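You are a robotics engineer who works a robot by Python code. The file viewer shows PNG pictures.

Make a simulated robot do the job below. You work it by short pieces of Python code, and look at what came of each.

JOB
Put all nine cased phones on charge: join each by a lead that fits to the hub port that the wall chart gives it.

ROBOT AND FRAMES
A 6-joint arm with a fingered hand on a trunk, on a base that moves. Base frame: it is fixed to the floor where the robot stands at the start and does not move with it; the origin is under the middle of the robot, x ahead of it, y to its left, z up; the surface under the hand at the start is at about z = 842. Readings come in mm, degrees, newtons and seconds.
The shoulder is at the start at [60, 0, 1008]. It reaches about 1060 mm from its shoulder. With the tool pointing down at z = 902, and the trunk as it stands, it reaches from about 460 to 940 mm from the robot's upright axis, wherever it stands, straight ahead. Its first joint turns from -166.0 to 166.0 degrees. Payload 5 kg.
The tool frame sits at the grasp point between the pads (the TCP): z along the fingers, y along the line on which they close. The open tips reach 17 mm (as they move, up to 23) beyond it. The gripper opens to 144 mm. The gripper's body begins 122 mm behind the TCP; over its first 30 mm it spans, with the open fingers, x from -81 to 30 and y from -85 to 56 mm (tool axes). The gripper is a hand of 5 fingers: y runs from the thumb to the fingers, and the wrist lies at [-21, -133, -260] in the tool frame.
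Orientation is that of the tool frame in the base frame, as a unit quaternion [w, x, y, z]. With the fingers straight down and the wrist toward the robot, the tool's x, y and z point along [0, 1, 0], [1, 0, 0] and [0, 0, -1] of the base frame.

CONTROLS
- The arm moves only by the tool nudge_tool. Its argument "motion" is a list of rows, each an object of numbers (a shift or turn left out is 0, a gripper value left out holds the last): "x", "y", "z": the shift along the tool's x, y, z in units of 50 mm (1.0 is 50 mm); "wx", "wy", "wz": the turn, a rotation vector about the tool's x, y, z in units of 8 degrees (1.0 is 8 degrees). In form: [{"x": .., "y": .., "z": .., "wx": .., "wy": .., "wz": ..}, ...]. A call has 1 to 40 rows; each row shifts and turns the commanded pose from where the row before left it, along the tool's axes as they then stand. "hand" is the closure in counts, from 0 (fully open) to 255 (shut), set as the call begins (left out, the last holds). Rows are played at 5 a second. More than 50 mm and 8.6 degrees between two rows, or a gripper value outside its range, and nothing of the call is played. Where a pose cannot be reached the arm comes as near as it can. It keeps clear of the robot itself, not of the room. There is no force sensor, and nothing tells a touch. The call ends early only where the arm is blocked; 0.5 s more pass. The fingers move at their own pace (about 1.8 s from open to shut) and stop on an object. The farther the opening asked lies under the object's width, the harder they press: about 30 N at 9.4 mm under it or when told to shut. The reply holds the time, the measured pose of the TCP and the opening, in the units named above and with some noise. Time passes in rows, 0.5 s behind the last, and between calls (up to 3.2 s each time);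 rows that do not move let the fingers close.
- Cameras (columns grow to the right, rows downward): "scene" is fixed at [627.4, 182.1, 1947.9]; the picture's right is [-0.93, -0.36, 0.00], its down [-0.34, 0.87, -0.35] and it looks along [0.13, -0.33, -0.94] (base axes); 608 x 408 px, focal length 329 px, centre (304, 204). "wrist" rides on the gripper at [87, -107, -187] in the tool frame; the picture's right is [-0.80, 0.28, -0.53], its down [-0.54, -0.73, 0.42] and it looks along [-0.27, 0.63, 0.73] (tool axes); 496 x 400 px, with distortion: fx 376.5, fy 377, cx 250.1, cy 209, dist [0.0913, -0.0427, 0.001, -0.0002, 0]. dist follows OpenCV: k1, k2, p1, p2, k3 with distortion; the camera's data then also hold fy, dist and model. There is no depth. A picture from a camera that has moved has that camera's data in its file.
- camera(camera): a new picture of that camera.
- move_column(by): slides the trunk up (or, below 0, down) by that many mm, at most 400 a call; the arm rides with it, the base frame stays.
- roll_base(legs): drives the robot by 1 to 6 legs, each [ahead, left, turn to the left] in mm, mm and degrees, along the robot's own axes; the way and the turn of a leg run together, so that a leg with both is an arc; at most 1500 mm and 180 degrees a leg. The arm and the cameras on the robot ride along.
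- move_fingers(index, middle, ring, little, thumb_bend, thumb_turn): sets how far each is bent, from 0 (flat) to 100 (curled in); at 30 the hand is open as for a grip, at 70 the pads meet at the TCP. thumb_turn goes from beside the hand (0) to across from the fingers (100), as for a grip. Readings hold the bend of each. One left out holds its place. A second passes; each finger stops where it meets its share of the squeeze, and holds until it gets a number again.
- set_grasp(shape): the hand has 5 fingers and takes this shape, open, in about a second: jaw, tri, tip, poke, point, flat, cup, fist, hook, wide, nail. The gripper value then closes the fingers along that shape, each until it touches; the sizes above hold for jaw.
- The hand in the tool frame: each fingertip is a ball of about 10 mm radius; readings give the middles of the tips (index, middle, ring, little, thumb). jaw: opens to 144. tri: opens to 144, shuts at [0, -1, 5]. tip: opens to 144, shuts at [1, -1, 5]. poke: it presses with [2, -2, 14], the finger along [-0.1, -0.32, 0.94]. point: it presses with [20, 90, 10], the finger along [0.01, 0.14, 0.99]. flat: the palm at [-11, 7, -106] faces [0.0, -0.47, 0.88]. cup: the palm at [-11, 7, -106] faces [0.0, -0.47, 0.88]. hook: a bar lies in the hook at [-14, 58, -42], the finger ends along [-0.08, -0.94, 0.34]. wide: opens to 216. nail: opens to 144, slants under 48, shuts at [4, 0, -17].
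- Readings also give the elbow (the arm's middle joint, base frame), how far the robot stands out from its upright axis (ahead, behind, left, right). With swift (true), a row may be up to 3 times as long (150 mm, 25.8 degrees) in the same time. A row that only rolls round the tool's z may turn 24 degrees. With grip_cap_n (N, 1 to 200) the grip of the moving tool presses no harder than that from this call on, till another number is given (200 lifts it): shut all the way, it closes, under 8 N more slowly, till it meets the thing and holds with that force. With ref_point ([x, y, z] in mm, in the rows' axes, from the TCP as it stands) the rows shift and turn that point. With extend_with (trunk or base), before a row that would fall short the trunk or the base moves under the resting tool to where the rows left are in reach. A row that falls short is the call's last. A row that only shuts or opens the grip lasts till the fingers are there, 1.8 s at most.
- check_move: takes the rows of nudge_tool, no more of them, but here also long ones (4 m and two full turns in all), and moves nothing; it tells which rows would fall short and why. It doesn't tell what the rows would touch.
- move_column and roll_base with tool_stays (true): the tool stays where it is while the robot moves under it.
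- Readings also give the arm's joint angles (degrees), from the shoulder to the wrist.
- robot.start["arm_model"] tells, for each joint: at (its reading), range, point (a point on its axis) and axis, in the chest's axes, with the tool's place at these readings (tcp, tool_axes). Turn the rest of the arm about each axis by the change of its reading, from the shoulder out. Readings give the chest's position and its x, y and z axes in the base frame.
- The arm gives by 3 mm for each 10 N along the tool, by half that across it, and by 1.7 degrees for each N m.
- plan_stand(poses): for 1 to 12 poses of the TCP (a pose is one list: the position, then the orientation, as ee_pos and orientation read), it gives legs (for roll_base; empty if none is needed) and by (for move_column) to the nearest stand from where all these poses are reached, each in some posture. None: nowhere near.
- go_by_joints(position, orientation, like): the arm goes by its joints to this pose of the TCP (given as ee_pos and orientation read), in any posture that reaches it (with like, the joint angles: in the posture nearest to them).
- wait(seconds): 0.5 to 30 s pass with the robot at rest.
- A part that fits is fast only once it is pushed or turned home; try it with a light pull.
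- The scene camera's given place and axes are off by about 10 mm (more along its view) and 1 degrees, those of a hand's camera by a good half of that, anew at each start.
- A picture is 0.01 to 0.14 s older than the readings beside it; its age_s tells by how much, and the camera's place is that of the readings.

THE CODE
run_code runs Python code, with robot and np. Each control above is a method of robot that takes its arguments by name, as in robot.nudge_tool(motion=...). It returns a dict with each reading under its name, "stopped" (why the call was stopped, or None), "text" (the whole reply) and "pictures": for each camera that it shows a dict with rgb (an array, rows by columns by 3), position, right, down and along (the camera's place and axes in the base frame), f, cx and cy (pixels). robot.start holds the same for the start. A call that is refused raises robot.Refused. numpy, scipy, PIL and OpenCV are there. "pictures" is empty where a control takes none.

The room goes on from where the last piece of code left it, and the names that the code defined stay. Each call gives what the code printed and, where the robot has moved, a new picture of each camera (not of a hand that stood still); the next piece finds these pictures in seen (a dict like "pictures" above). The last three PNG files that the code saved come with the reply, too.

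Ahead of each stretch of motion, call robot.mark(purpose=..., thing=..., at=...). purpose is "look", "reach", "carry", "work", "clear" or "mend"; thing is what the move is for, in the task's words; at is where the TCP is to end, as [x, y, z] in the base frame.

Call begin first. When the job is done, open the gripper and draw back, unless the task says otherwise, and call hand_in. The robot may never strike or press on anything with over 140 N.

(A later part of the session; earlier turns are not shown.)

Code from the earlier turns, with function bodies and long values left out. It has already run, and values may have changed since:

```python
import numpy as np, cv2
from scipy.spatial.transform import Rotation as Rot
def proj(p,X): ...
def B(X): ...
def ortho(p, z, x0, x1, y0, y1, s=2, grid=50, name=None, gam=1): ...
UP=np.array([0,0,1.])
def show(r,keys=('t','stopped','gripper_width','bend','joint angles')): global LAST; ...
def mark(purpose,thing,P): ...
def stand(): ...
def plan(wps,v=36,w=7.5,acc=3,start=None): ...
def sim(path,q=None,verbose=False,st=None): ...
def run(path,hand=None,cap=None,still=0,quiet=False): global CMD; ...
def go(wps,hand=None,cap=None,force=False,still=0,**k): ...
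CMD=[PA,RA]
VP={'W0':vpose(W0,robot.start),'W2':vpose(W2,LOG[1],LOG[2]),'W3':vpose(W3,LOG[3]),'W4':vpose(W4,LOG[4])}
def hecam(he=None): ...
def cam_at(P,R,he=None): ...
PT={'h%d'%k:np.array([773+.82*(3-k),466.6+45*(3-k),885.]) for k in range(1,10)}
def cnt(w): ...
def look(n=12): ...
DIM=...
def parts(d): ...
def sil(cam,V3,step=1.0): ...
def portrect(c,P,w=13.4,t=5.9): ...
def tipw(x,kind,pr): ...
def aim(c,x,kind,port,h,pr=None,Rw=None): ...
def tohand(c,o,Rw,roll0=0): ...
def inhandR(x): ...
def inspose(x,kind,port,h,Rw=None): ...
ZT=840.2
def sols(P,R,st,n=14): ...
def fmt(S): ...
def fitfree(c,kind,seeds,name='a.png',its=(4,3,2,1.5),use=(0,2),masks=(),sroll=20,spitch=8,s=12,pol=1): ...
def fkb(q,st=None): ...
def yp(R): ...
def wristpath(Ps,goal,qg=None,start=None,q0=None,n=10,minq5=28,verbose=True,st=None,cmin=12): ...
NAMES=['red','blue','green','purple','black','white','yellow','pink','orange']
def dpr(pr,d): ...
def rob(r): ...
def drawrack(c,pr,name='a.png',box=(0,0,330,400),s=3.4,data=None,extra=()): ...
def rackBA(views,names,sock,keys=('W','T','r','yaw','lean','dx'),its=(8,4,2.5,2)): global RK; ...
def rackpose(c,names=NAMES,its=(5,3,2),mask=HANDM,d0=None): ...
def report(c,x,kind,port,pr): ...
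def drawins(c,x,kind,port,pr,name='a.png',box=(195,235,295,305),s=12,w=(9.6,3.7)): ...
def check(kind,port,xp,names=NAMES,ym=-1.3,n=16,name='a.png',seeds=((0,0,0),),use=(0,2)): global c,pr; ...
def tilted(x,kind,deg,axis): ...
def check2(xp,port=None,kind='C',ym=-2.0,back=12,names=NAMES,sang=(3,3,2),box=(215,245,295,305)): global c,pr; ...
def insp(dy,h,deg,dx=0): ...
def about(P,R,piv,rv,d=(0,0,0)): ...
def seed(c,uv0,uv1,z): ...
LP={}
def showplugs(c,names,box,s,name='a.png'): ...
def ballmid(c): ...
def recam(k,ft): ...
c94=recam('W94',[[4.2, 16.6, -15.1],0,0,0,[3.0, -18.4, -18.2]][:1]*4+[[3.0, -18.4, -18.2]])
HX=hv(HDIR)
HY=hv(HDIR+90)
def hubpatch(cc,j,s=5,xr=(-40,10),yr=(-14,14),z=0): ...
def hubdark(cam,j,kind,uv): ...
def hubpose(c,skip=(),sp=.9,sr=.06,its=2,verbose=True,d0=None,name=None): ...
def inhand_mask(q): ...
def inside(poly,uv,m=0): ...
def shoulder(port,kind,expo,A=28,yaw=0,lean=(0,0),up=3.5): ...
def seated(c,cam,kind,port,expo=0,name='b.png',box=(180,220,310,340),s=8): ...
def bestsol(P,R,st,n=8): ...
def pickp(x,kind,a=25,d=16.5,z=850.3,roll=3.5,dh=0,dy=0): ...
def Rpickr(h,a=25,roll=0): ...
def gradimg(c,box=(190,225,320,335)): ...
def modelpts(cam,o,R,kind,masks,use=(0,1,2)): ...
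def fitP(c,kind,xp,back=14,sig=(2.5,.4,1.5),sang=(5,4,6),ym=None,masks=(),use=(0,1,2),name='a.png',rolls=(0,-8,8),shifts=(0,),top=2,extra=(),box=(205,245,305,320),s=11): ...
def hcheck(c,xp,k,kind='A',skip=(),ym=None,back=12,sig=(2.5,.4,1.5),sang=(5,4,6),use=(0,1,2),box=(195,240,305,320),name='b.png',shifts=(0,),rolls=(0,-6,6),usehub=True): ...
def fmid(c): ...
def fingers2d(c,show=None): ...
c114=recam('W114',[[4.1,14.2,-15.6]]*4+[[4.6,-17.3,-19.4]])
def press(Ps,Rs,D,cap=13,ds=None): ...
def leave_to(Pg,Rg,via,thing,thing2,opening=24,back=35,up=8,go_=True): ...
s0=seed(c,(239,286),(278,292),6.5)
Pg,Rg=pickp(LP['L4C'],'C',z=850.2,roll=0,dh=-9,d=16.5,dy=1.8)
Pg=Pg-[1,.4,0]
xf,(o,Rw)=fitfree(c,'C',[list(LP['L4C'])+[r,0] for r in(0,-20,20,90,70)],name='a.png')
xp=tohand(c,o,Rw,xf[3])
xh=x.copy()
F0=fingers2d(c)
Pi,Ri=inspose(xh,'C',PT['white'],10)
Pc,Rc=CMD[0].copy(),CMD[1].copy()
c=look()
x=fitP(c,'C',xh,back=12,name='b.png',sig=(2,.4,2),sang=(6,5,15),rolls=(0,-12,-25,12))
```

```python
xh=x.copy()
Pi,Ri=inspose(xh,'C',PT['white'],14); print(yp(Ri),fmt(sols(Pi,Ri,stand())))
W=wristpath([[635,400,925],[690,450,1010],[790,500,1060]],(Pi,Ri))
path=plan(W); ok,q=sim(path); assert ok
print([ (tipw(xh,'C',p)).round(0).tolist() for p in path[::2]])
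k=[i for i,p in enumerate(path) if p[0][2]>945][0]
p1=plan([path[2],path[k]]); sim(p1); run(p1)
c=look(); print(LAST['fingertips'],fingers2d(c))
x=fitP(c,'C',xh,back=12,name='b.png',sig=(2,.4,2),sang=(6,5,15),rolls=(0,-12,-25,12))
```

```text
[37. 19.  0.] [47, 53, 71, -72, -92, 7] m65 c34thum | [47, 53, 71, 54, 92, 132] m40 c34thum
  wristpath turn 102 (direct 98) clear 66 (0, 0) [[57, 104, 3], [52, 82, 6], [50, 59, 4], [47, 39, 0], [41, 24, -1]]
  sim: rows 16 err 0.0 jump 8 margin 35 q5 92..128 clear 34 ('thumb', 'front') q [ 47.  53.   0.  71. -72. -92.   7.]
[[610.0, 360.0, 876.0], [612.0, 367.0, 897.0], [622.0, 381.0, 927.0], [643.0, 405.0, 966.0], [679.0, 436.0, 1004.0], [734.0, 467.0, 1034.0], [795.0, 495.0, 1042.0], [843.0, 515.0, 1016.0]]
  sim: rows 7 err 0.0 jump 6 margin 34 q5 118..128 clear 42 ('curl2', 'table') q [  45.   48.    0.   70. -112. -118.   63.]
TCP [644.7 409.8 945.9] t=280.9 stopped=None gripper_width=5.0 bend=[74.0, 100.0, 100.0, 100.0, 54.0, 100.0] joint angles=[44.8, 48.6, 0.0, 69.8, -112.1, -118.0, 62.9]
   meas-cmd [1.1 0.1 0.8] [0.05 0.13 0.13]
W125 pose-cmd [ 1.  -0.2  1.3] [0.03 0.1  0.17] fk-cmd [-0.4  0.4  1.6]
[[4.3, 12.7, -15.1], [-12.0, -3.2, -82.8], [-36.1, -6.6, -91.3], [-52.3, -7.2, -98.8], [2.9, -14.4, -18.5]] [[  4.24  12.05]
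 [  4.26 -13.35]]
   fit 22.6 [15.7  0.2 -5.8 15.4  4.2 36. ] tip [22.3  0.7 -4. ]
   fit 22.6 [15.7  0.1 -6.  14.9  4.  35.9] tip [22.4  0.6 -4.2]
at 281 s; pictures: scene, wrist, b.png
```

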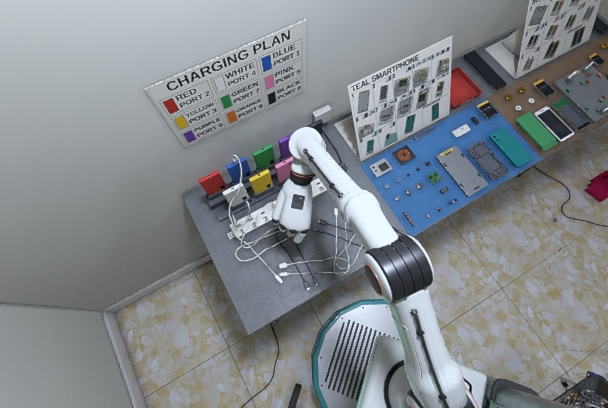

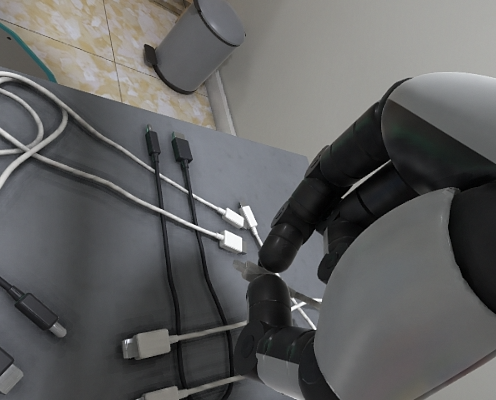

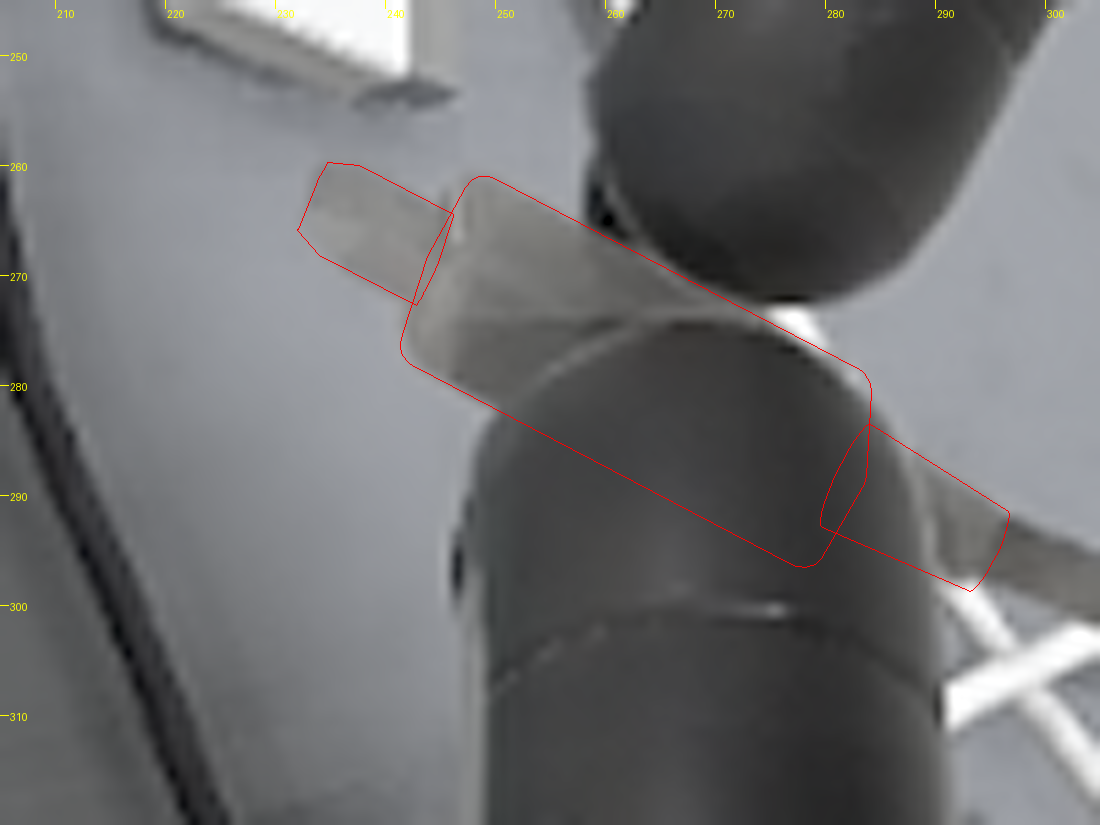

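```python
xh=x.copy()
def lookpose(x,kind,port,h,deg):
    R0=inspose(x,kind,port,h)[1]; ax=R0[:,1]*[1,1,0]; ax/=np.linalg.norm(ax); return tilted(x,kind,deg,ax)
Rw=lookpose(xh,'C',PT['white'],8,12)
Pi,Ri=inspose(xh,'C',PT['white'],8,Rw); print(yp(Ri))
W=wristpath([[700,455,1015],[795,500,1050]],(Pi,Ri))
path=plan(W); ok,q=sim(path); assert ok
print([ (tipw(xh,'C',p)).round(0).tolist() for p in path[::2]])
mark('carry','phone plug of the lead for the white phone',Pi)
run(path)
def pcheck(c,xp,name_,kind='C',ym=None,back=12,sig=(2.5,.3,2),sang=(5,4,6),use=(0,1,2),box=(200,235,300,315),name='b.png',shifts=(0,),rolls=(0,-6,6),names=NAMES,rack=True):
    pr=rackpose(c,names); cam=cam_at(*pr); port=PT[name_]
    m=[proj(cam,B(np.array([port+HX*a*5+HY*b*7+UP*z for a in(-1,1) for b in(-1,1) for z in(-12,.4)])))]
    x=fitP(c,kind,xp,back=back,sig=sig,sang=sang,ym=ym,use=use,masks=m,name=name,top=1,shifts=shifts,rolls=rolls,extra=[portrect(cam,port,*((9.6,3.7) if kind=='C' else (6,6)))],box=box,s=11); e=report(c,x,kind,port,pr)
    if rack: drawrack(c,pr,'a.png',s=2.6)
    return x,pr,e
c=look(16); print(LAST['fingertips'],fingers2d(c))
x,pr,e=pcheck(c,xh,'white')
```

```text
[36. 27. -4.]
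  wristpath turn 57 (direct 56) clear 63 (0, 0) [[51, 74, 5], [48, 61, 2], [46, 49, -1], [43, 38, -4], [38, 30, -4]]
  sim: rows 11 err 0.0 jump 7 margin 48 q5 84..116 clear 38 ('knuckle', 'front') q [ 45.  50.   0.  71. -83. -84.  12.]
[[633.0, 397.0, 953.0], [658.0, 421.0, 987.0], [705.0, 452.0, 1016.0], [764.0, 480.0, 1034.0], [826.0, 508.0, 1023.0], [851.0, 518.0, 1001.0]]
TCP [ 861.3  527.3 1018.5] t=283.6 stopped=None gripper_width=4.2 bend=[74.0, 100.0, 100.0, 100.0, 55.0, 100.0] joint angles=[44.6, 50.4, 0.0, 70.3, -83.1, -83.9, 12.5]
   meas-cmd [-0.1  1.  -0.1] [-0.05  0.2   0.18]
W126 pose-cmd [ 0.1  0.8 -0.5] [-0.03  0.18  0.18] fk-cmd [-1.1  0.8  1.3]
[[4.3, 12.7, -15.1], [-12.7, -3.1, -83.0], [-35.4, -5.8, -93.0], [-53.3, -8.8, -100.0], [4.2, -12.9, -17.8]] [[  4.53  11.81]
 [  3.99 -12.63]]
  rack pose [-0.11 -0.45  0.9   0.08  0.08  0.08] +- [0.17 0.25 0.11] [('red', 25, 0.1), ('blue', 32, 0.08), ('white', 92, 0.17), ('yellow', 93, 0.17)]
   fit 27.9 [15.9  0.1 -6.2 13.7  3.9 37.4] tip [22.6  0.6 -4.5]
tip-port [-0.5  -0.17  8.44] lean [-11.1  -8.1] twist -0.4 pose-cmd [-0.   0.3  0.3]
at 284 s; pictures: scene, wrist, b.png, a.png
```

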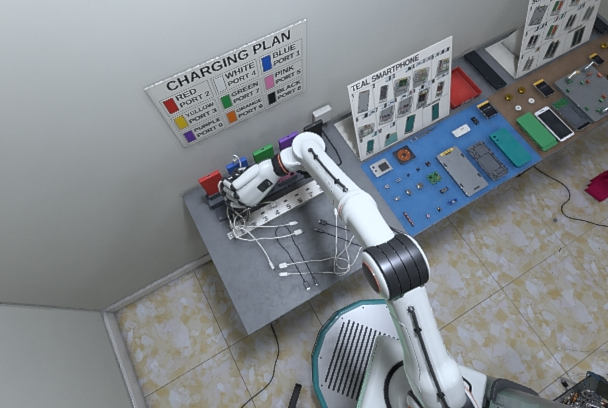

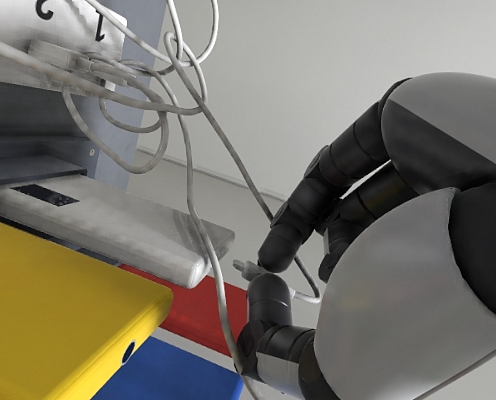

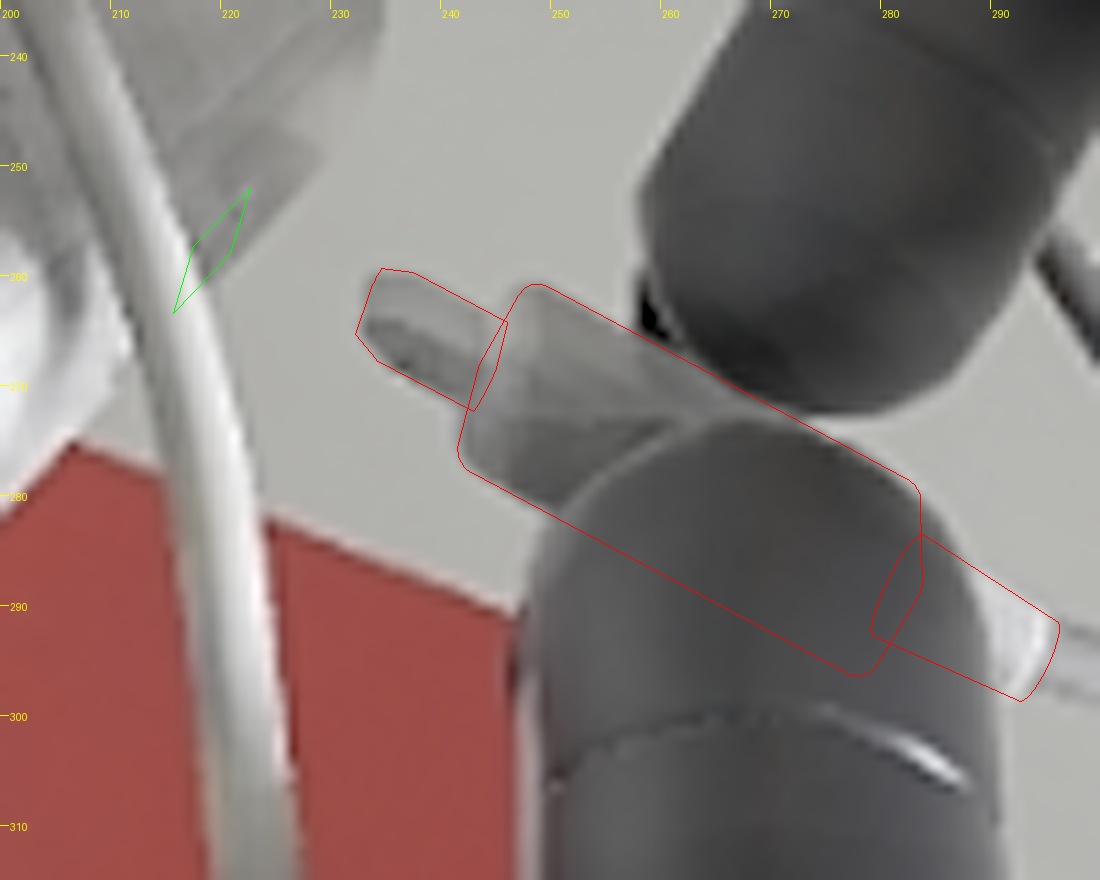

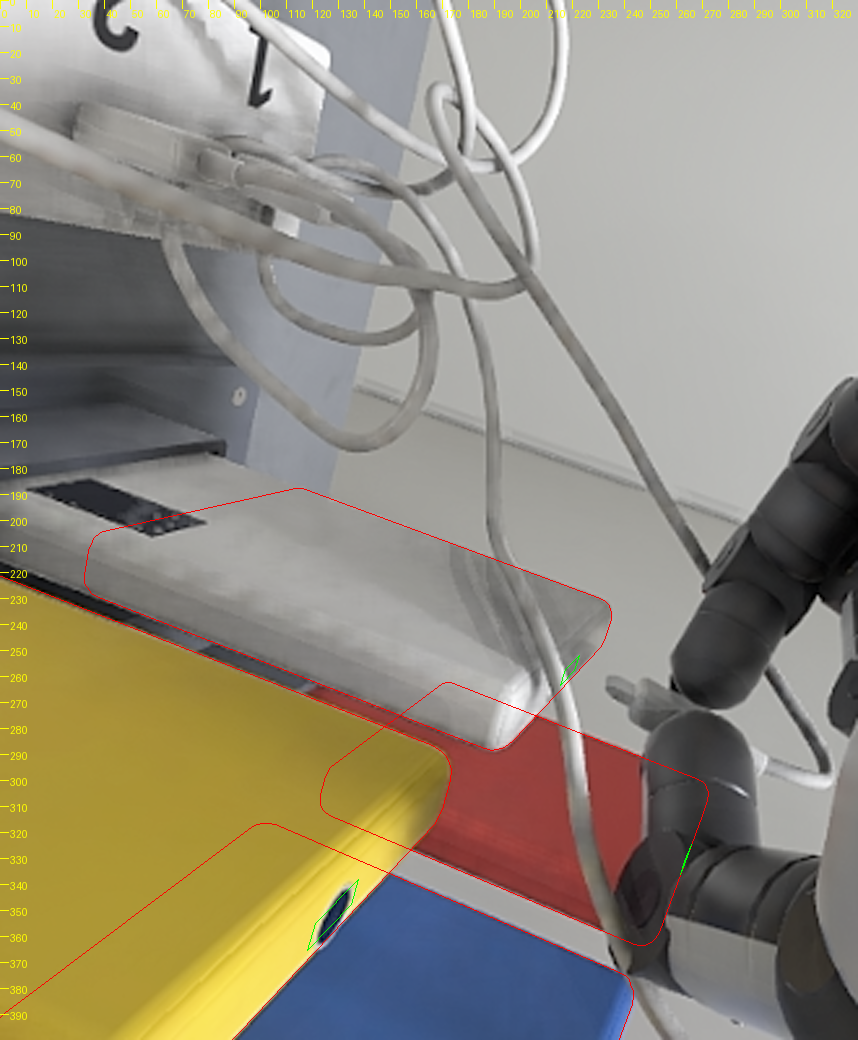

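```python
def balls(c):
    F=fingers2d(c); return np.c_[F,[c['ft'][0][2],c['ft'][4][2]]]
def boxdist(x,kind,p):
    d=DIM[kind]; q=inhandR(x).T@(np.array(p)-x[:3])+[d['Lb']/2,0,0]; h=np.array([d['Lb'],d['Wb'],d['Tb']])/2-d['rb']; e=np.abs(q)-h
    return np.linalg.norm(np.maximum(e,0))+min(e.max(),0)-d['rb']
def alonglos(x,dd):
    t=hecam(); p=x[:3]-inhandR(x)[:,0]*8; v=p-t['position']; y=x.copy(); y[:3]+=v/np.linalg.norm(v)*dd; return y
c123=recam('W123',[[3.8,13.7,-16.3]]*4+[[2.9,-15.6,-18.7]]); x123=np.array([15.3,-1.6,-4.0,27.2,-4.2,23.5])
print('W123',[round(boxdist(x123,'C',b),2) for b in balls(c123)])
c94['ft']=[[4.2,16.6,-15.1]]*4+[[3.0,-18.4,-18.2]]
print('W94',[round(boxdist(np.array([16.73,-0.75,-2.87,25.29,1.4,0]),'A',b),2) for b in balls(c94)])
print('W114',[round(boxdist(np.array([15.,-2.37,-2.53,24.89,-4.52,0]),'A',b),2) for b in balls(c114)])
Bl=balls(c); print(Bl)
for dd in(-2,-1,0,1,2,3,4):
    y=alonglos(x,dd); print(dd,y[:3].round(1),[round(boxdist(y,'C',b),2) for b in Bl],(tipw(y,'C',pr)-PT['white']).round(1))
fitP(c,'C',x,back=12,sig=(2.5,3,4),name=None,rolls=(0,5,-5),top=3)
fitP(recam('W124',[[3.8,12.3,-16.1]]*4+[[3.3,-14.2,-18.3]]),'C',[15.7,-.6,-5.9,18.8,-.1,38.3],back=12,sig=(2.5,3,4),name=None,rolls=(0,5,-5),top=3)
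fitP(c123,'C',x123,back=12,sig=(2.5,3,4),name=None,rolls=(0,5,-5),top=3)
```

```text
W123 [np.float64(8.48), np.float64(10.89)]
W94 [np.float64(9.11), np.float64(10.32)]
W114 [np.float64(7.42), np.float64(11.7)]
[[  4.53  11.81 -15.1 ]
 [  3.99 -12.63 -17.8 ]]
-2 [16.6 -0.8 -7.8] [np.float64(8.91), np.float64(6.67)] [-1.3 -2.   8.6]
-1 [16.3 -0.3 -7. ] [np.float64(9.01), np.float64(7.59)] [-0.9 -1.1  8.5]
0 [15.9  0.1 -6.2] [np.float64(9.2), np.float64(8.51)] [-0.5 -0.2  8.4]
1 [15.5  0.6 -5.4] [np.float64(9.48), np.float64(9.43)] [-0.1  0.7  8.4]
2 [15.2  1.1 -4.6] [np.float64(9.84), np.float64(10.35)] [0.3 1.6 8.3]
3 [14.8  1.6 -3.8] [np.float64(10.21), np.float64(11.27)] [0.7 2.6 8.2]
4 [14.4  2.1 -3. ] [np.float64(10.58), np.float64(12.19)] [1.1 3.5 8.1]
   fit 28.4 [15.9  0.2 -6.2 12.8  3.2 37.5] tip [22.6  0.5 -4.6]
   fit 27.8 [15.8  0.3 -6.  13.5  3.6 37.6] tip [22.5  0.7 -4.4]
   fit 27.8 [15.8  0.3 -6.  13.2  3.4 37.6] tip [22.5  0.7 -4.4]
   fit 39.5 [15.1  0.3 -4.5 17.7 -1.  37.7] tip [21.6  0.2 -2.4]
   fit 39.5 [15.1  0.3 -4.5 17.6 -1.  37.7] tip [21.6  0.1 -2.4]
   fit 39.5 [15.1  0.2 -4.6 17.5 -1.1 37.7] tip [21.7  0.1 -2.5]
   fit 50.2 [15.1 -1.5 -3.8 27.2 -4.2 22. ] tip [21.3 -2.  -0.6]
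   fit 50.2 [15.1 -1.5 -3.7 27.1 -4.3 21.9] tip [21.2 -2.  -0.6]
   fit 50.1 [15.1 -1.4 -3.6 28.  -3.7 22.8] tip [21.2 -1.9 -0.4]
at 284 s; pictures: none, as the robot has not moved
```

```python
xh=alonglos(x,1.7); ymh=(xh[:3]-inhandR(xh)[:,0]*12)[1]; print(xh,ymh)
mark('work','phone plug of the lead for the white phone',CMD[0]-UP*15)
Pa,Ra=aim(c,xh,'C',PT['white'],0.9,pr,Rw=lookpose(xh,'C',PT['white'],0,4))
go([(Pa+UP*2.5,Ra),(Pa,Ra)],v=8,w=4,acc=2,still=1)
c=look(16); print(LAST['fingertips'])
x,pr,e=pcheck(c,xh,'white',ym=ymh,sig=(2.5,.15,2),sang=(4,3,4),rolls=(0,),rack=False); print([round(boxdist(x,'C',b),2) for b in balls(c)])
```

```text
[15.27  0.99 -4.84 13.71  3.85 37.4 ] 0.18716464223198914
  sim: rows 4 err 0.0 jump 5 margin 66 q5 84..88 clear 24 ('thumb', 'front') q [ 46.  52.   0.  74. -73. -88.  -1.]
TCP [ 858.8  525.2 1012.8] t=285.1 stopped=None gripper_width=3.8 bend=[74.0, 99.0, 100.0, 100.0, 55.0, 100.0] joint angles=[46.3, 52.2, 0.0, 73.9, -73.3, -87.7, -0.4]
   meas-cmd [ 0.4  2.  -0.4] [-0.19  0.26  0.19]
W127 pose-cmd [ 0.7  1.  -0.9] [-0.24  0.34  0.18] fk-cmd [0.5 0.8 2.1]
[[4.3, 12.9, -15.4], [-12.4, -4.0, -80.7], [-35.1, -7.5, -90.8], [-51.7, -9.4, -98.4], [3.1, -12.9, -17.9]]
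  rack pose [ 0.08 -0.59  0.49  0.06  0.07  0.09] +- [0.2  0.33 0.12] [('red', 11, 0.2), ('blue', 15, 0.14), ('white', 94, 0.18), ('yellow', 89, 0.14)]
   fit 27.7 [15.2  1.1 -5.1 12.3  4.6 37.3] tip [21.9  1.7 -3.6]
tip-port [0.25 0.04 0.43] lean [-4.9 -2.8] twist 0.1 pose-cmd [ 0.7  0.4 -0.4]
[np.float64(9.93), np.float64(10.21)]
at 285 s; pictures: scene, wrist, b.png
```

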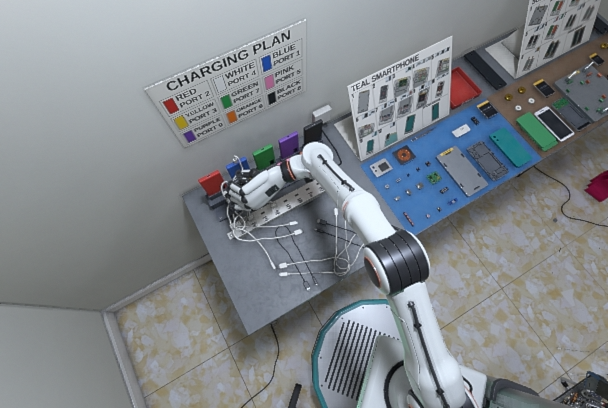

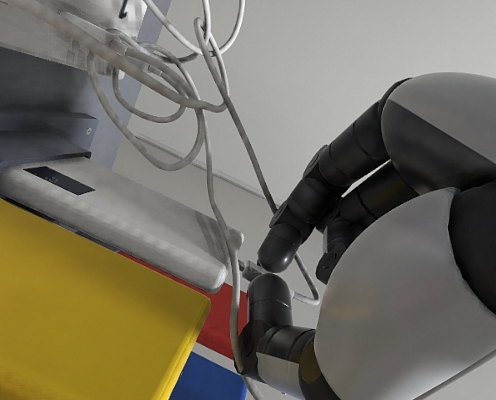

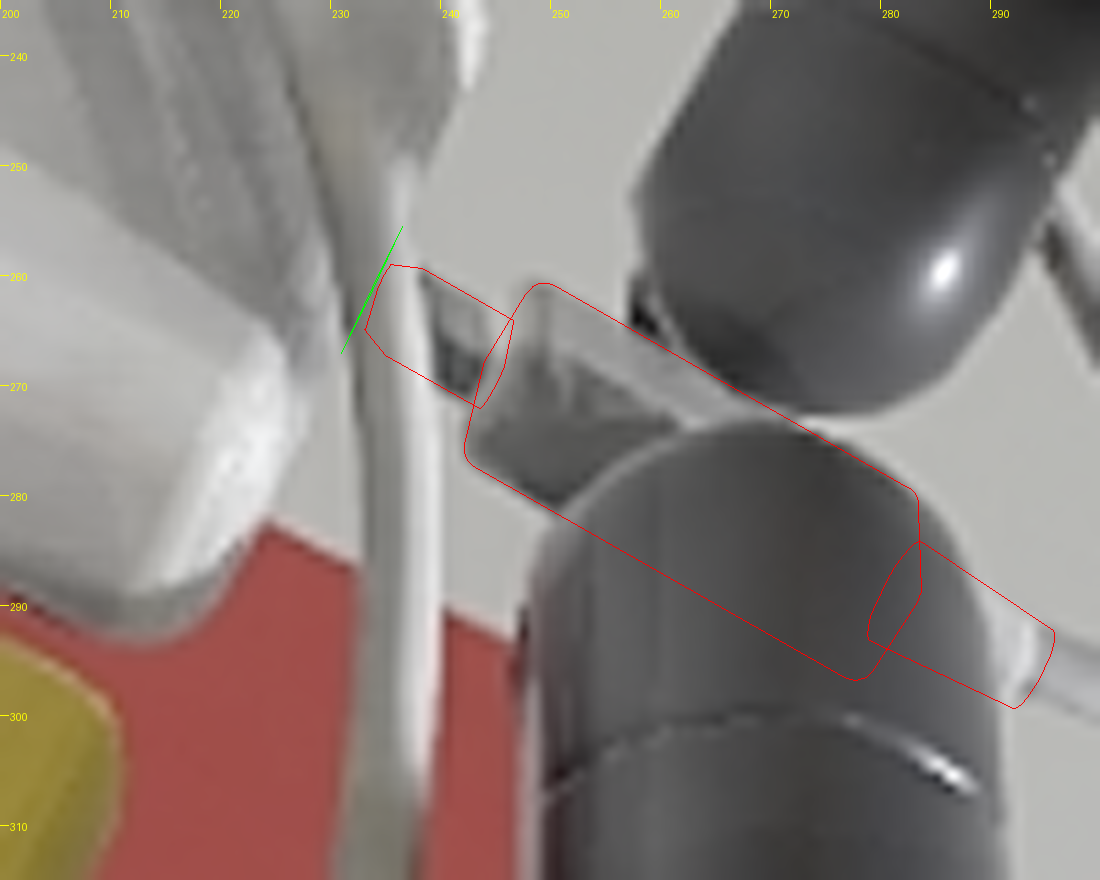

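```python
xh=x.copy(); tip=tipw(xh,'C',CMD); C0=(CMD[0].copy(),CMD[1].copy())
def feed(C0,tip,lean,steps):
    "steps: (depth, share of the lean taken out, dx, dy)"
    rv=np.array([-lean[1],lean[0],0.])
    return [about(*C0,tip,rv*f,d=[dx,dy,-d]) for d,f,dx,dy in steps]
p=feed(C0,tip,(-4.9,-2.8),[(1.2,0,-.2,0),(2.6,.3,-.2,0),(4.0,.6,-.2,0)])
print((p[-1][1]@inhandR(xh))[:2,0]*57.3,(C0[1]@inhandR(xh))[:2,0]*57.3)
run(p,still=1,cap=13)
c=look(16); print(LAST['fingertips'])
x,pr,e=pcheck(c,xh,'white',ym=ymh,sig=(3,.3,2),sang=(6,4,5),rolls=(0,),shifts=(0,-2),rack=False,use=(0,2)); print([round(boxdist(x,'C',b),2) for b in balls(c)])
```

```text
[-1.62 -0.96] [-4.55 -2.64]
TCP [ 857.2  524.  1010.9] t=286.4 stopped=None gripper_width=3.1 bend=[74.0, 100.0, 100.0, 100.0, 55.0, 100.0] joint angles=[46.7, 52.8, 0.0, 75.4, -69.9, -89.0, -5.2]
   meas-cmd [0.  1.4 1.2] [-0.15 -0.01  0.32]
W128 pose-cmd [0.3 0.8 0.8] [-0.19  0.13  0.26] fk-cmd [0.4 0.9 3.7]
[[4.2, 12.9, -14.6], [-12.0, -2.9, -83.0], [-35.5, -5.3, -93.2], [-53.7, -8.0, -100.5], [2.7, -12.3, -17.5]]
  rack pose [ 0.21 -0.78  0.35  0.08  0.08  0.07] +- [0.2  0.35 0.13] [('red', 6, 0.13), ('blue', 12, 0.18), ('white', 97, 0.23), ('yellow', 86, 0.16)]
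   fit 16.1 [15.1  1.7 -5.1 10.1  7.2 39.7] tip [21.9  2.6 -3.9]
tip-port [-0.8   0.14 -2.07] lean [-5.1 -0.2] twist -2.6 pose-cmd [ 0.5 -0.   1.2]
[np.float64(10.18), np.float64(9.23)]
at 287 s; pictures: scene, wrist, b.png
```

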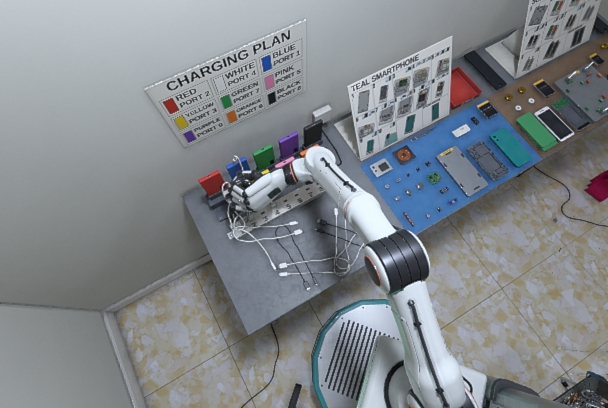

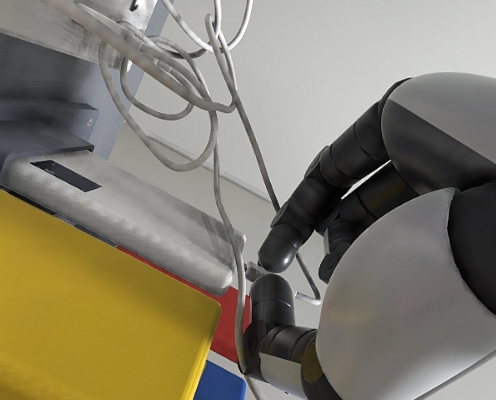

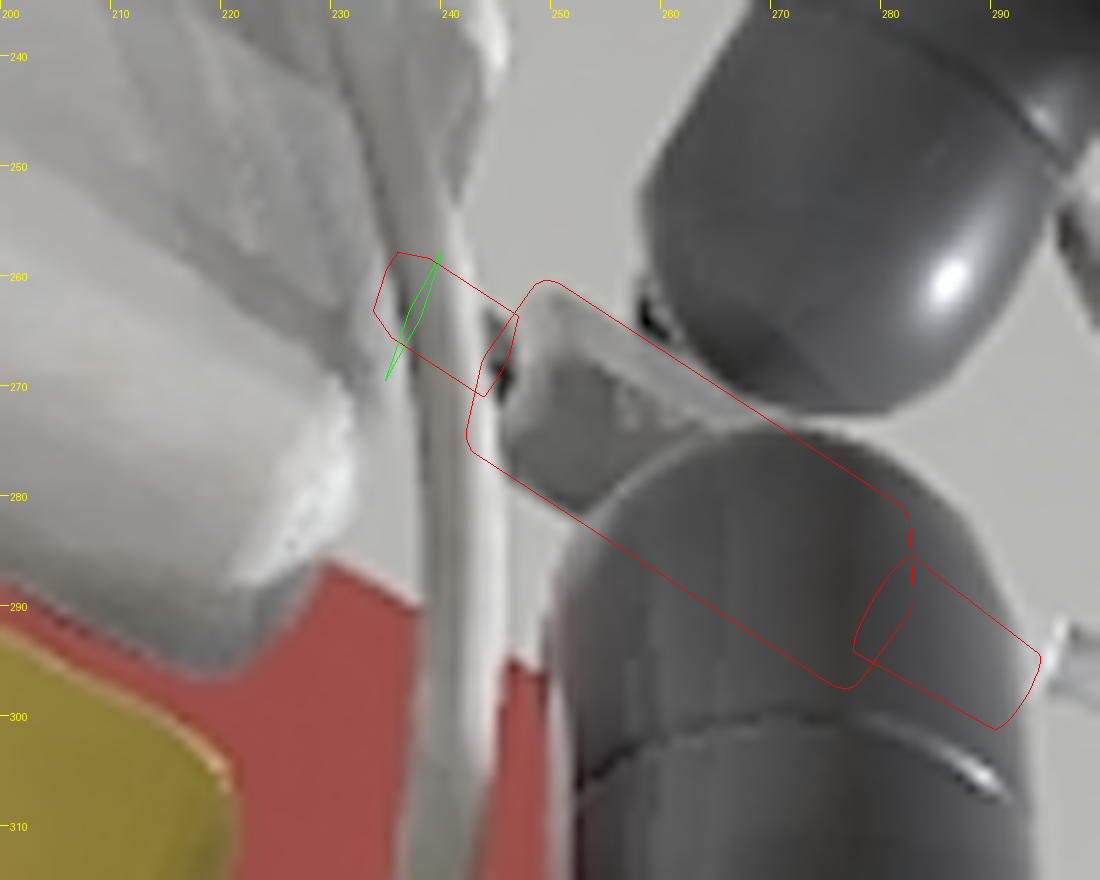

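```python
C0=(CMD[0].copy(),CMD[1].copy())
run([(C0[0]-UP*1.5,C0[1]),(C0[0]-UP*3,C0[1])],still=1)
c=look(16); print(LAST['fingertips'])
pr=rackpose(c); print(pr[0]-CMD[0])
xq=xh.copy(); xq[:3]-=inhandR(xh)[:,0]*1.5; report(c,xq,'C',PT['white'],pr); drawins(c,xq,'C',PT['white'],pr,name='b.png',box=(210,235,310,315),s=11)
```

```text
TCP [ 857.4  523.7 1009.9] t=287.4 stopped=None gripper_width=3.0 bend=[74.0, 100.0, 100.0, 100.0, 55.0, 100.0] joint angles=[46.7, 53.0, 0.0, 75.4, -69.9, -89.0, -5.4]
   meas-cmd [0.1 1.1 3.2] [-0.15 -0.01  0.32]
W129 pose-cmd [0.4 0.2 2.6] [-0.12  0.05  0.26] fk-cmd [0.1 1.  4.2]
[[4.2, 12.9, -14.6], [-12.0, -2.9, -83.0], [-35.5, -5.3, -93.2], [-53.7, -8.0, -100.5], [1.4, -13.3, -18.1]]
  rack pose [-0.11 -0.2   0.42  0.03  0.05  0.08] +- [0.22 0.38 0.13] [('red', 6, 0.21), ('blue', 10, 0.14), ('white', 95, 0.28), ('yellow', 86, 0.13)]
[ 0.27 -0.04  3.04]
tip-port [-0.26 -0.4  -1.72] lean [-1.7 -1.1] twist 0.1 pose-cmd [ 0.3 -0.   3. ]
at 287 s; pictures: scene, wrist, b.png
```

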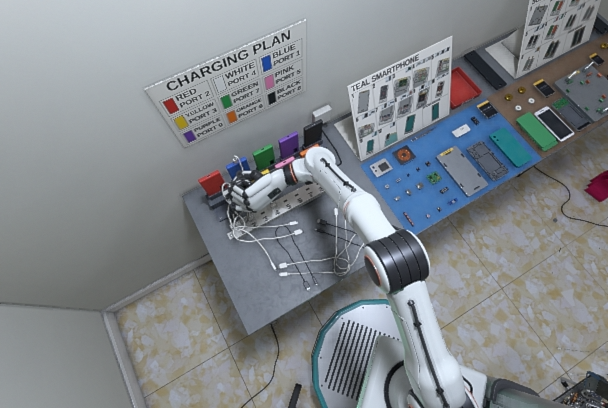

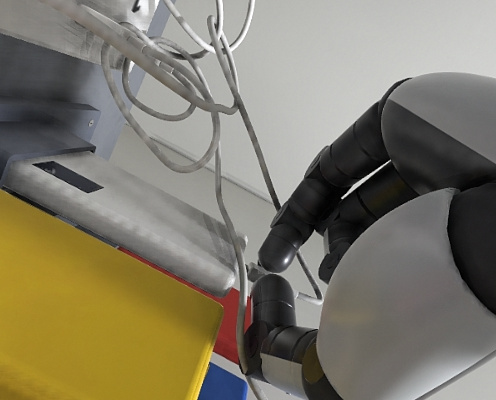

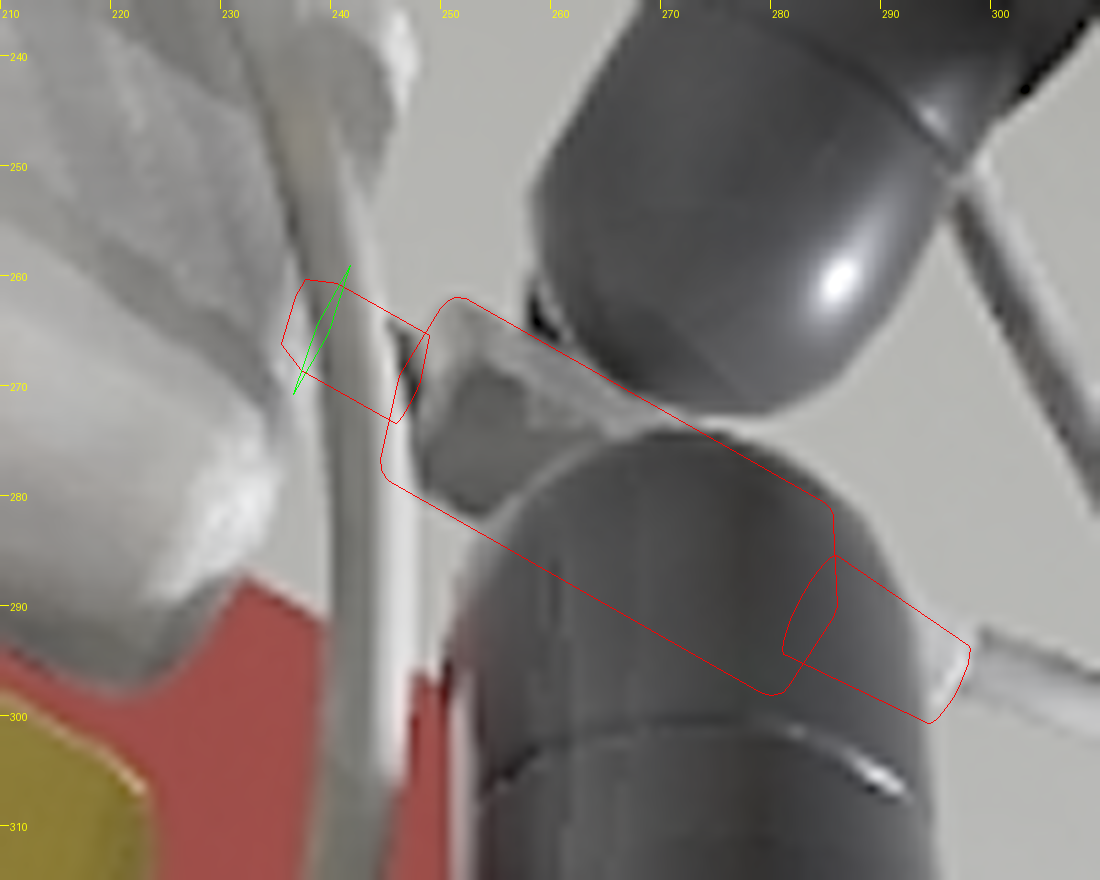

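```python
C0=(CMD[0].copy(),CMD[1].copy()); tip=tipw(xq,'C',CMD)+UP*3
p=[about(*C0,tip,rv,d=d) for rv,d in(([0,0,3],[-.6,-.6,0]),([0,-1.5,3],[-.6,0,-.3]),([1.5,0,0],[0,.4,-.3]),([0,1,-3],[.3,0,-.5]),([-1.5,0,-3],[0,-.8,-.5]),([0,-1,0],[-.3,-.3,-.8]))]
run(p,still=1)
c=look(16); print(LAST['fingertips'])
pr=rackpose(c); print(pr[0]-CMD[0])
report(c,xq,'C',PT['white'],pr); drawins(c,xq,'C',PT['white'],pr,name='b.png',box=(210,235,310,315),s=11)
```

```text
TCP [ 857.7  523.2 1008.5] t=288.8 stopped=None gripper_width=3.0 bend=[74.0, 100.0, 100.0, 100.0, 55.0, 100.0] joint angles=[46.7, 52.7, 0.0, 76.4, -69.3, -88.5, -7.3]
   meas-cmd [1.1 0.9 2.4] [-0.2   0.   -0.14]
W130 pose-cmd [1.  0.3 2.8] [-0.18  0.1  -0.15] fk-cmd [0.3 0.9 4.4]
[[4.2, 12.9, -14.6], [-12.0, -2.9, -83.0], [-35.5, -5.3, -93.2], [-53.7, -8.0, -100.5], [2.5, -11.9, -18.3]]
  rack pose [-0.1  -0.14 -0.15  0.07  0.08  0.07] +- [0.21 0.38 0.13] [('red', 4, 0.09), ('blue', 8, 0.18), ('white', 95, 0.24), ('yellow', 86, 0.14)]
[0.87 0.12 2.69]
tip-port [ 0.03 -0.49 -2.86] lean [-0.8 -1.1] twist -0.4 pose-cmd [0.9 0.1 2.7]
at 289 s; pictures: scene, wrist, b.png
```

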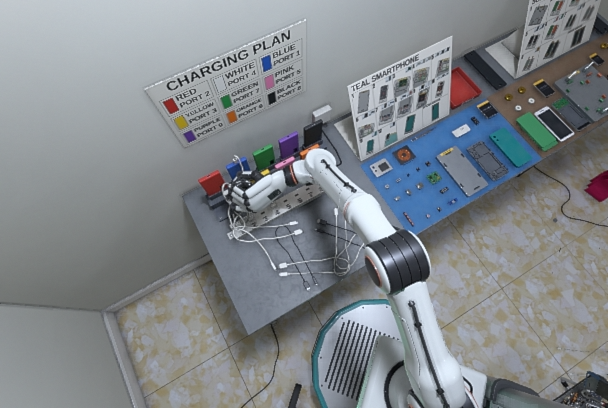

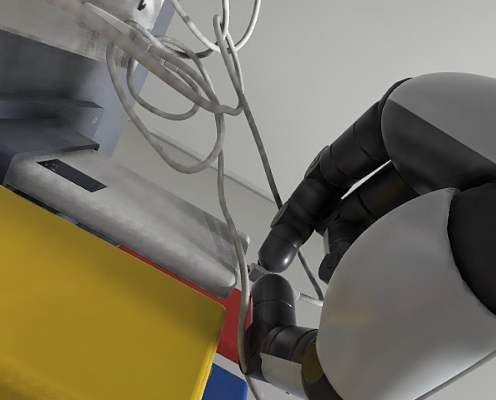

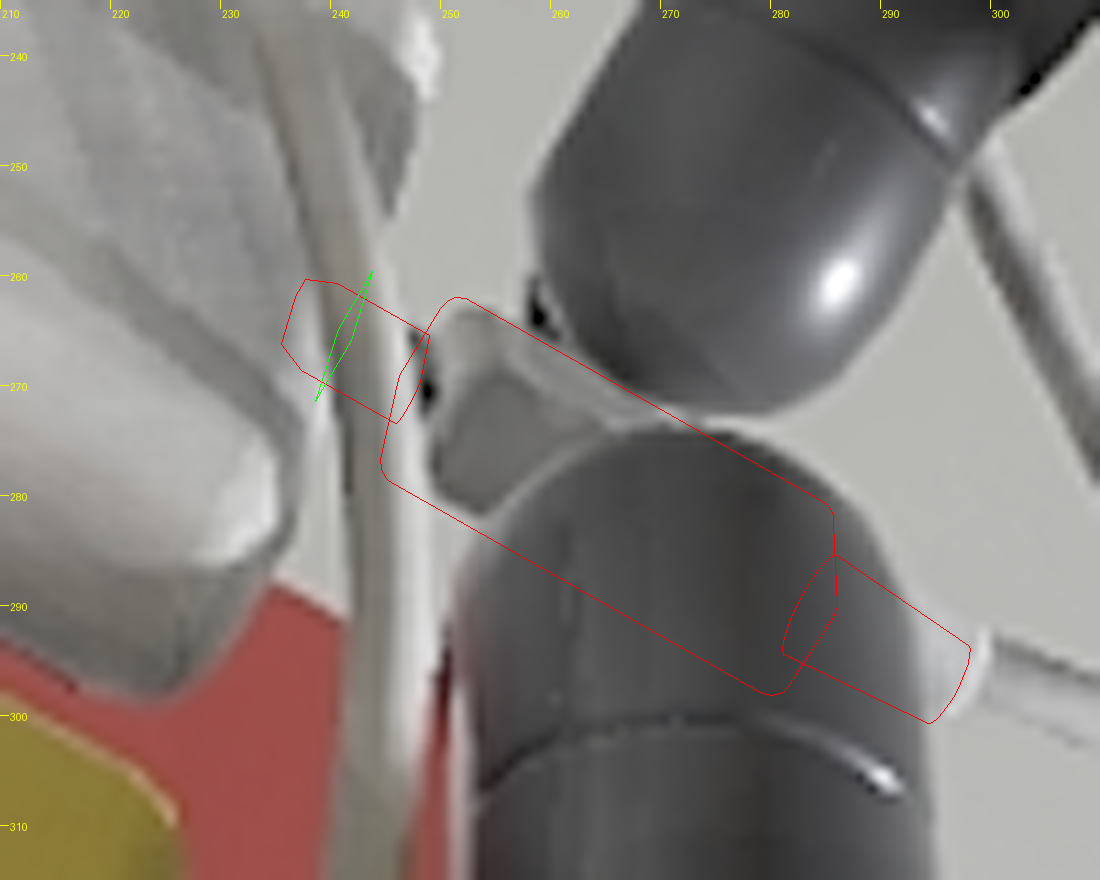

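```python
def modelpts(cam,o,R,kind,masks,use=(0,1,2)):
    d=DIM[kind]; G=parts(d); S=[sil(cam,V@R.T+o) for V in G]; Pm=[]; Nn=[]; Wt=[]
    ax=proj(cam,o)-proj(cam,o-R[:,0]*10); ax/=np.linalg.norm(ax)
    for pi,(a,b,w,uv,nn,poly) in enumerate(S):
        ok=np.full(len(w),pi in use); wt=np.ones(len(w))
        if pi>0: ok&=~inside(S[0][5],uv,1.0)
        if pi==0: ok&=~inside(S[2][5],uv,1.0)
        if pi==2: ok&=nn@ax<.6
        wt[np.abs(nn@ax)>.7]=1.5
        Pm.append((G[pi][a]*(1-w[:,None])+G[pi][b]*w[:,None])[ok]); Nn.append(nn[ok]); Wt.append(wt[ok])
    v=R.T@(cam['position']-o); sv,sw=np.sign(v[1]),np.sign(v[2])
    for pi,W,Th,r,u0,u1 in((0,d['Wb'],d['Tb'],d['rb'],-d['Lb']+1.5,-1.5),(1,d['Ws'],d['Ts'],d['rs'],1.5,d['Ls']-d['ch'])):
        if pi not in use or (pi==1 and kind!='A'): continue
        us=np.arange(u0,u1,.6); p=np.c_[us,np.full_like(us,sv*(W/2-.3*r)),np.full_like(us,sw*(Th/2-.3*r))]; uv=proj(cam,p@R.T+o); t=uv[-1]-uv[0]; t/=np.linalg.norm(t)
        Pm.append(p); Nn.append(np.tile([-t[1],t[0]],(len(p),1))); Wt.append(np.full(len(p),.7))
    Pm=np.vstack(Pm); Nn=np.vstack(Nn); Wt=np.concatenate(Wt); uv=proj(cam,Pm@R.T+o); ok=np.ones(len(uv),bool)
    for m in masks: ok&=~inside(m,uv)
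    return Pm[ok],Nn[ok],Wt[ok]
c126=recam('W126',[[4.3,12.7,-15.1]]*4+[[3.6,-12.9,-17.8]]); c124=recam('W124',[[3.8,12.3,-16.1]]*4+[[3.3,-14.2,-18.3]])
pr127=(VP['W127'][0]+[.08,-.59,.49],Rot.from_rotvec(np.radians([.06,.07,.09])).as_matrix()@VP['W127'][1])
for a_,y_ in((17,6.5),(12.3,4.6),(7,1.7),(2,-1)):
    xp=xh.copy(); N=xp[:3]-inhandR(xp)[:,0]*12; xp[3:5]=a_,y_; xp[:3]=N+inhandR(xp)[:,0]*12
    y=fitP(c126,'C',xp,back=12,sig=(2.5,.6,2),sang=(.3,5,5),rolls=(0,),top=1,name='a.png' if a_==7 else 'b.png' if a_==2 else None); print([round(boxdist(y,'C',b),2) for b in balls(c126)],(tipw(y,'C',pr127)-PT['white']).round(2))
for a_,y_ in((22,1),(17.7,-1),(13,-3.5),(8,-6)):
    xp=np.array([15.1,.3,-4.5,17.7,-1,37.7]); N=xp[:3]-inhandR(xp)[:,0]*12; xp[3:5]=a_,y_; xp[:3]=N+inhandR(xp)[:,0]*12
    y=fitP(c124,'C',xp,back=12,sig=(2.5,.6,2),sang=(.3,5,5),rolls=(0,),top=1,name=None); print([round(boxdist(y,'C',b),2) for b in balls(c124)])
```

```text
fit 35.5 [15.3  1.5 -4.1 16.9  5.7 37.9] tip [21.8  2.2 -2.1]
[np.float64(9.74), np.float64(9.99)] [ 1.2   1.33 -0.07]
   fit 36.3 [15.5  0.8 -5.2 12.3  2.8 37.2] tip [22.2  1.1 -3.7]
[np.float64(9.67), np.float64(10.11)] [ 0.49 -0.51  0.15]
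   fit 32.4 [16.  -0.2 -6.7  7.1 -0.5 36.7] tip [22.8 -0.3 -5.9]
[np.float64(9.45), np.float64(9.72)] [-0.46 -3.01  0.34]
   fit 27.6 [16.1 -0.3 -6.7  2.  -2.3 36.9] tip [23.  -0.6 -6.4]
[np.float64(10.16), np.float64(10.65)] [-0.77 -3.58  0.38]
   fit 49.3 [14.7  1.  -3.3 21.9  1.5 38. ] tip [21.1  1.2 -0.7]
[np.float64(9.72), np.float64(10.93)]
   fit 50.0 [14.9  0.4 -4.2 17.7 -1.  37.7] tip [21.5  0.3 -2.1]
[np.float64(9.75), np.float64(11.17)]
   fit 48.0 [15.1 -0.2 -5.4 13.  -3.6 37.8] tip [21.8 -0.6 -3.8]
[np.float64(9.74), np.float64(11.17)]
   fit 45.0 [15.1 -1.  -6.7  8.  -6.6 38. ] tip [21.9 -1.8 -5.8]
[np.float64(9.65), np.float64(10.92)]
at 289 s; pictures: a.png, b.png
```

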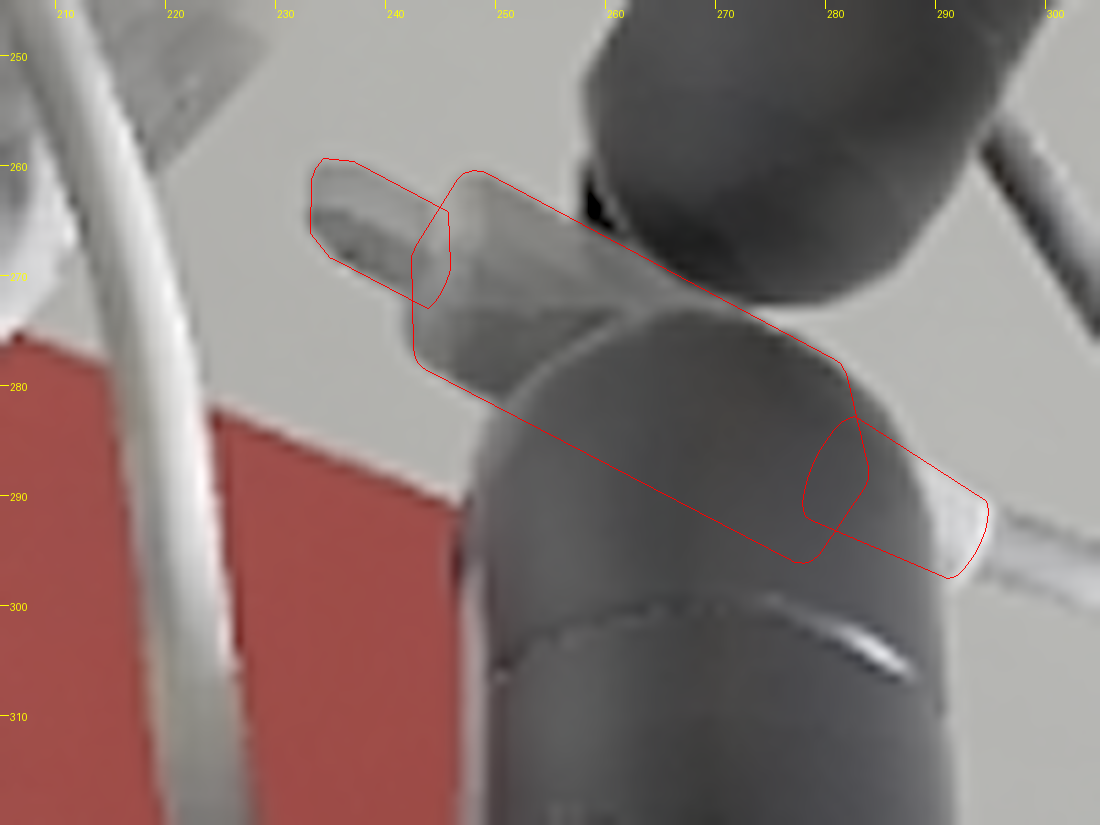

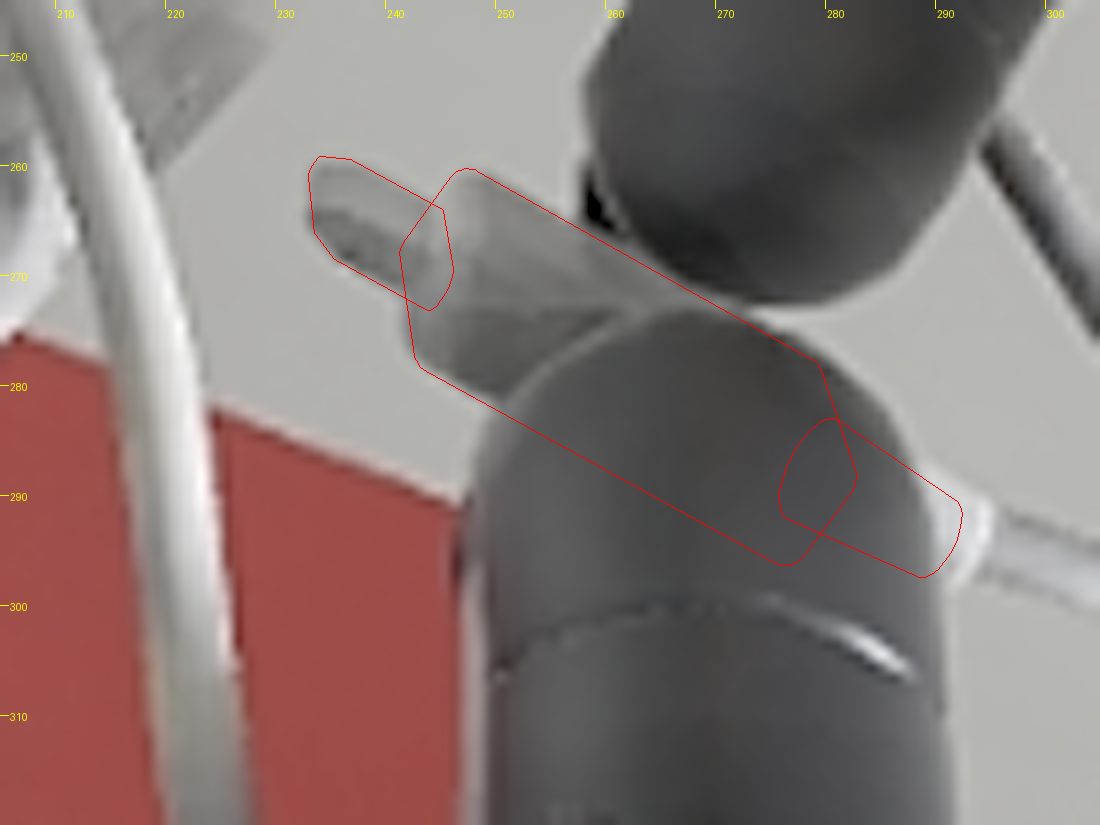

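```python
C0=(CMD[0].copy(),CMD[1].copy())
mark('mend','phone plug of the lead for the white phone',CMD[0])
# a tip that is deeper along the line of sight than thought must come back toward the camera
run([(C0[0]+[0,0,3],C0[1]),(C0[0]+[-.2,-.4,6.3],C0[1])],still=1)
c=look(20); print(LAST['fingertips'])
xq=xh.copy(); xq[:3]-=inhandR(xh)[:,0]*2.2
x,pr,e=pcheck(c,xq,'white',ym=ymh,sig=(3,.3,2),sang=(5,4,4),rolls=(0,),shifts=(0,-1.5),rack=False,use=(0,2),back=10); print([round(boxdist(x,'C',b),2) for b in balls(c)])
```

```text
TCP [ 857.6  524.2 1010.9] t=289.9 stopped=None gripper_width=3.2 bend=[74.0, 100.0, 100.0, 100.0, 55.0, 100.0] joint angles=[46.7, 52.4, 0.0, 76.6, -69.3, -88.4, -7.1]
   meas-cmd [ 1.1  2.3 -1.5] [-0.16  0.23 -0.17]
W131 pose-cmd [ 1.4  1.6 -1.7] [-0.14  0.22 -0.22] fk-cmd [0.3 1.2 0.2]
[[5.4, 13.0, -15.7], [-12.0, -2.9, -83.0], [-35.5, -5.3, -93.2], [-53.7, -8.0, -100.5], [3.5, -13.2, -18.5]]
  rack pose [-0.19 -0.49  0.02  0.05  0.05  0.11] +- [0.2  0.35 0.12] [('red', 6, 0.15), ('blue', 12, 0.13), ('white', 96, 0.19), ('yellow', 86, 0.15)]
   fit 24.5 [13.5  0.7 -6.1 10.   2.8 38.7] tip [20.3  1.  -4.9]
tip-port [-0.28 -0.76 -0.53] lean [-1.7 -3.9] twist -1.9 pose-cmd [ 1.2  1.2 -1.7]
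[np.float64(9.99), np.float64(10.45)]
at 290 s; pictures: scene, wrist, b.png
```

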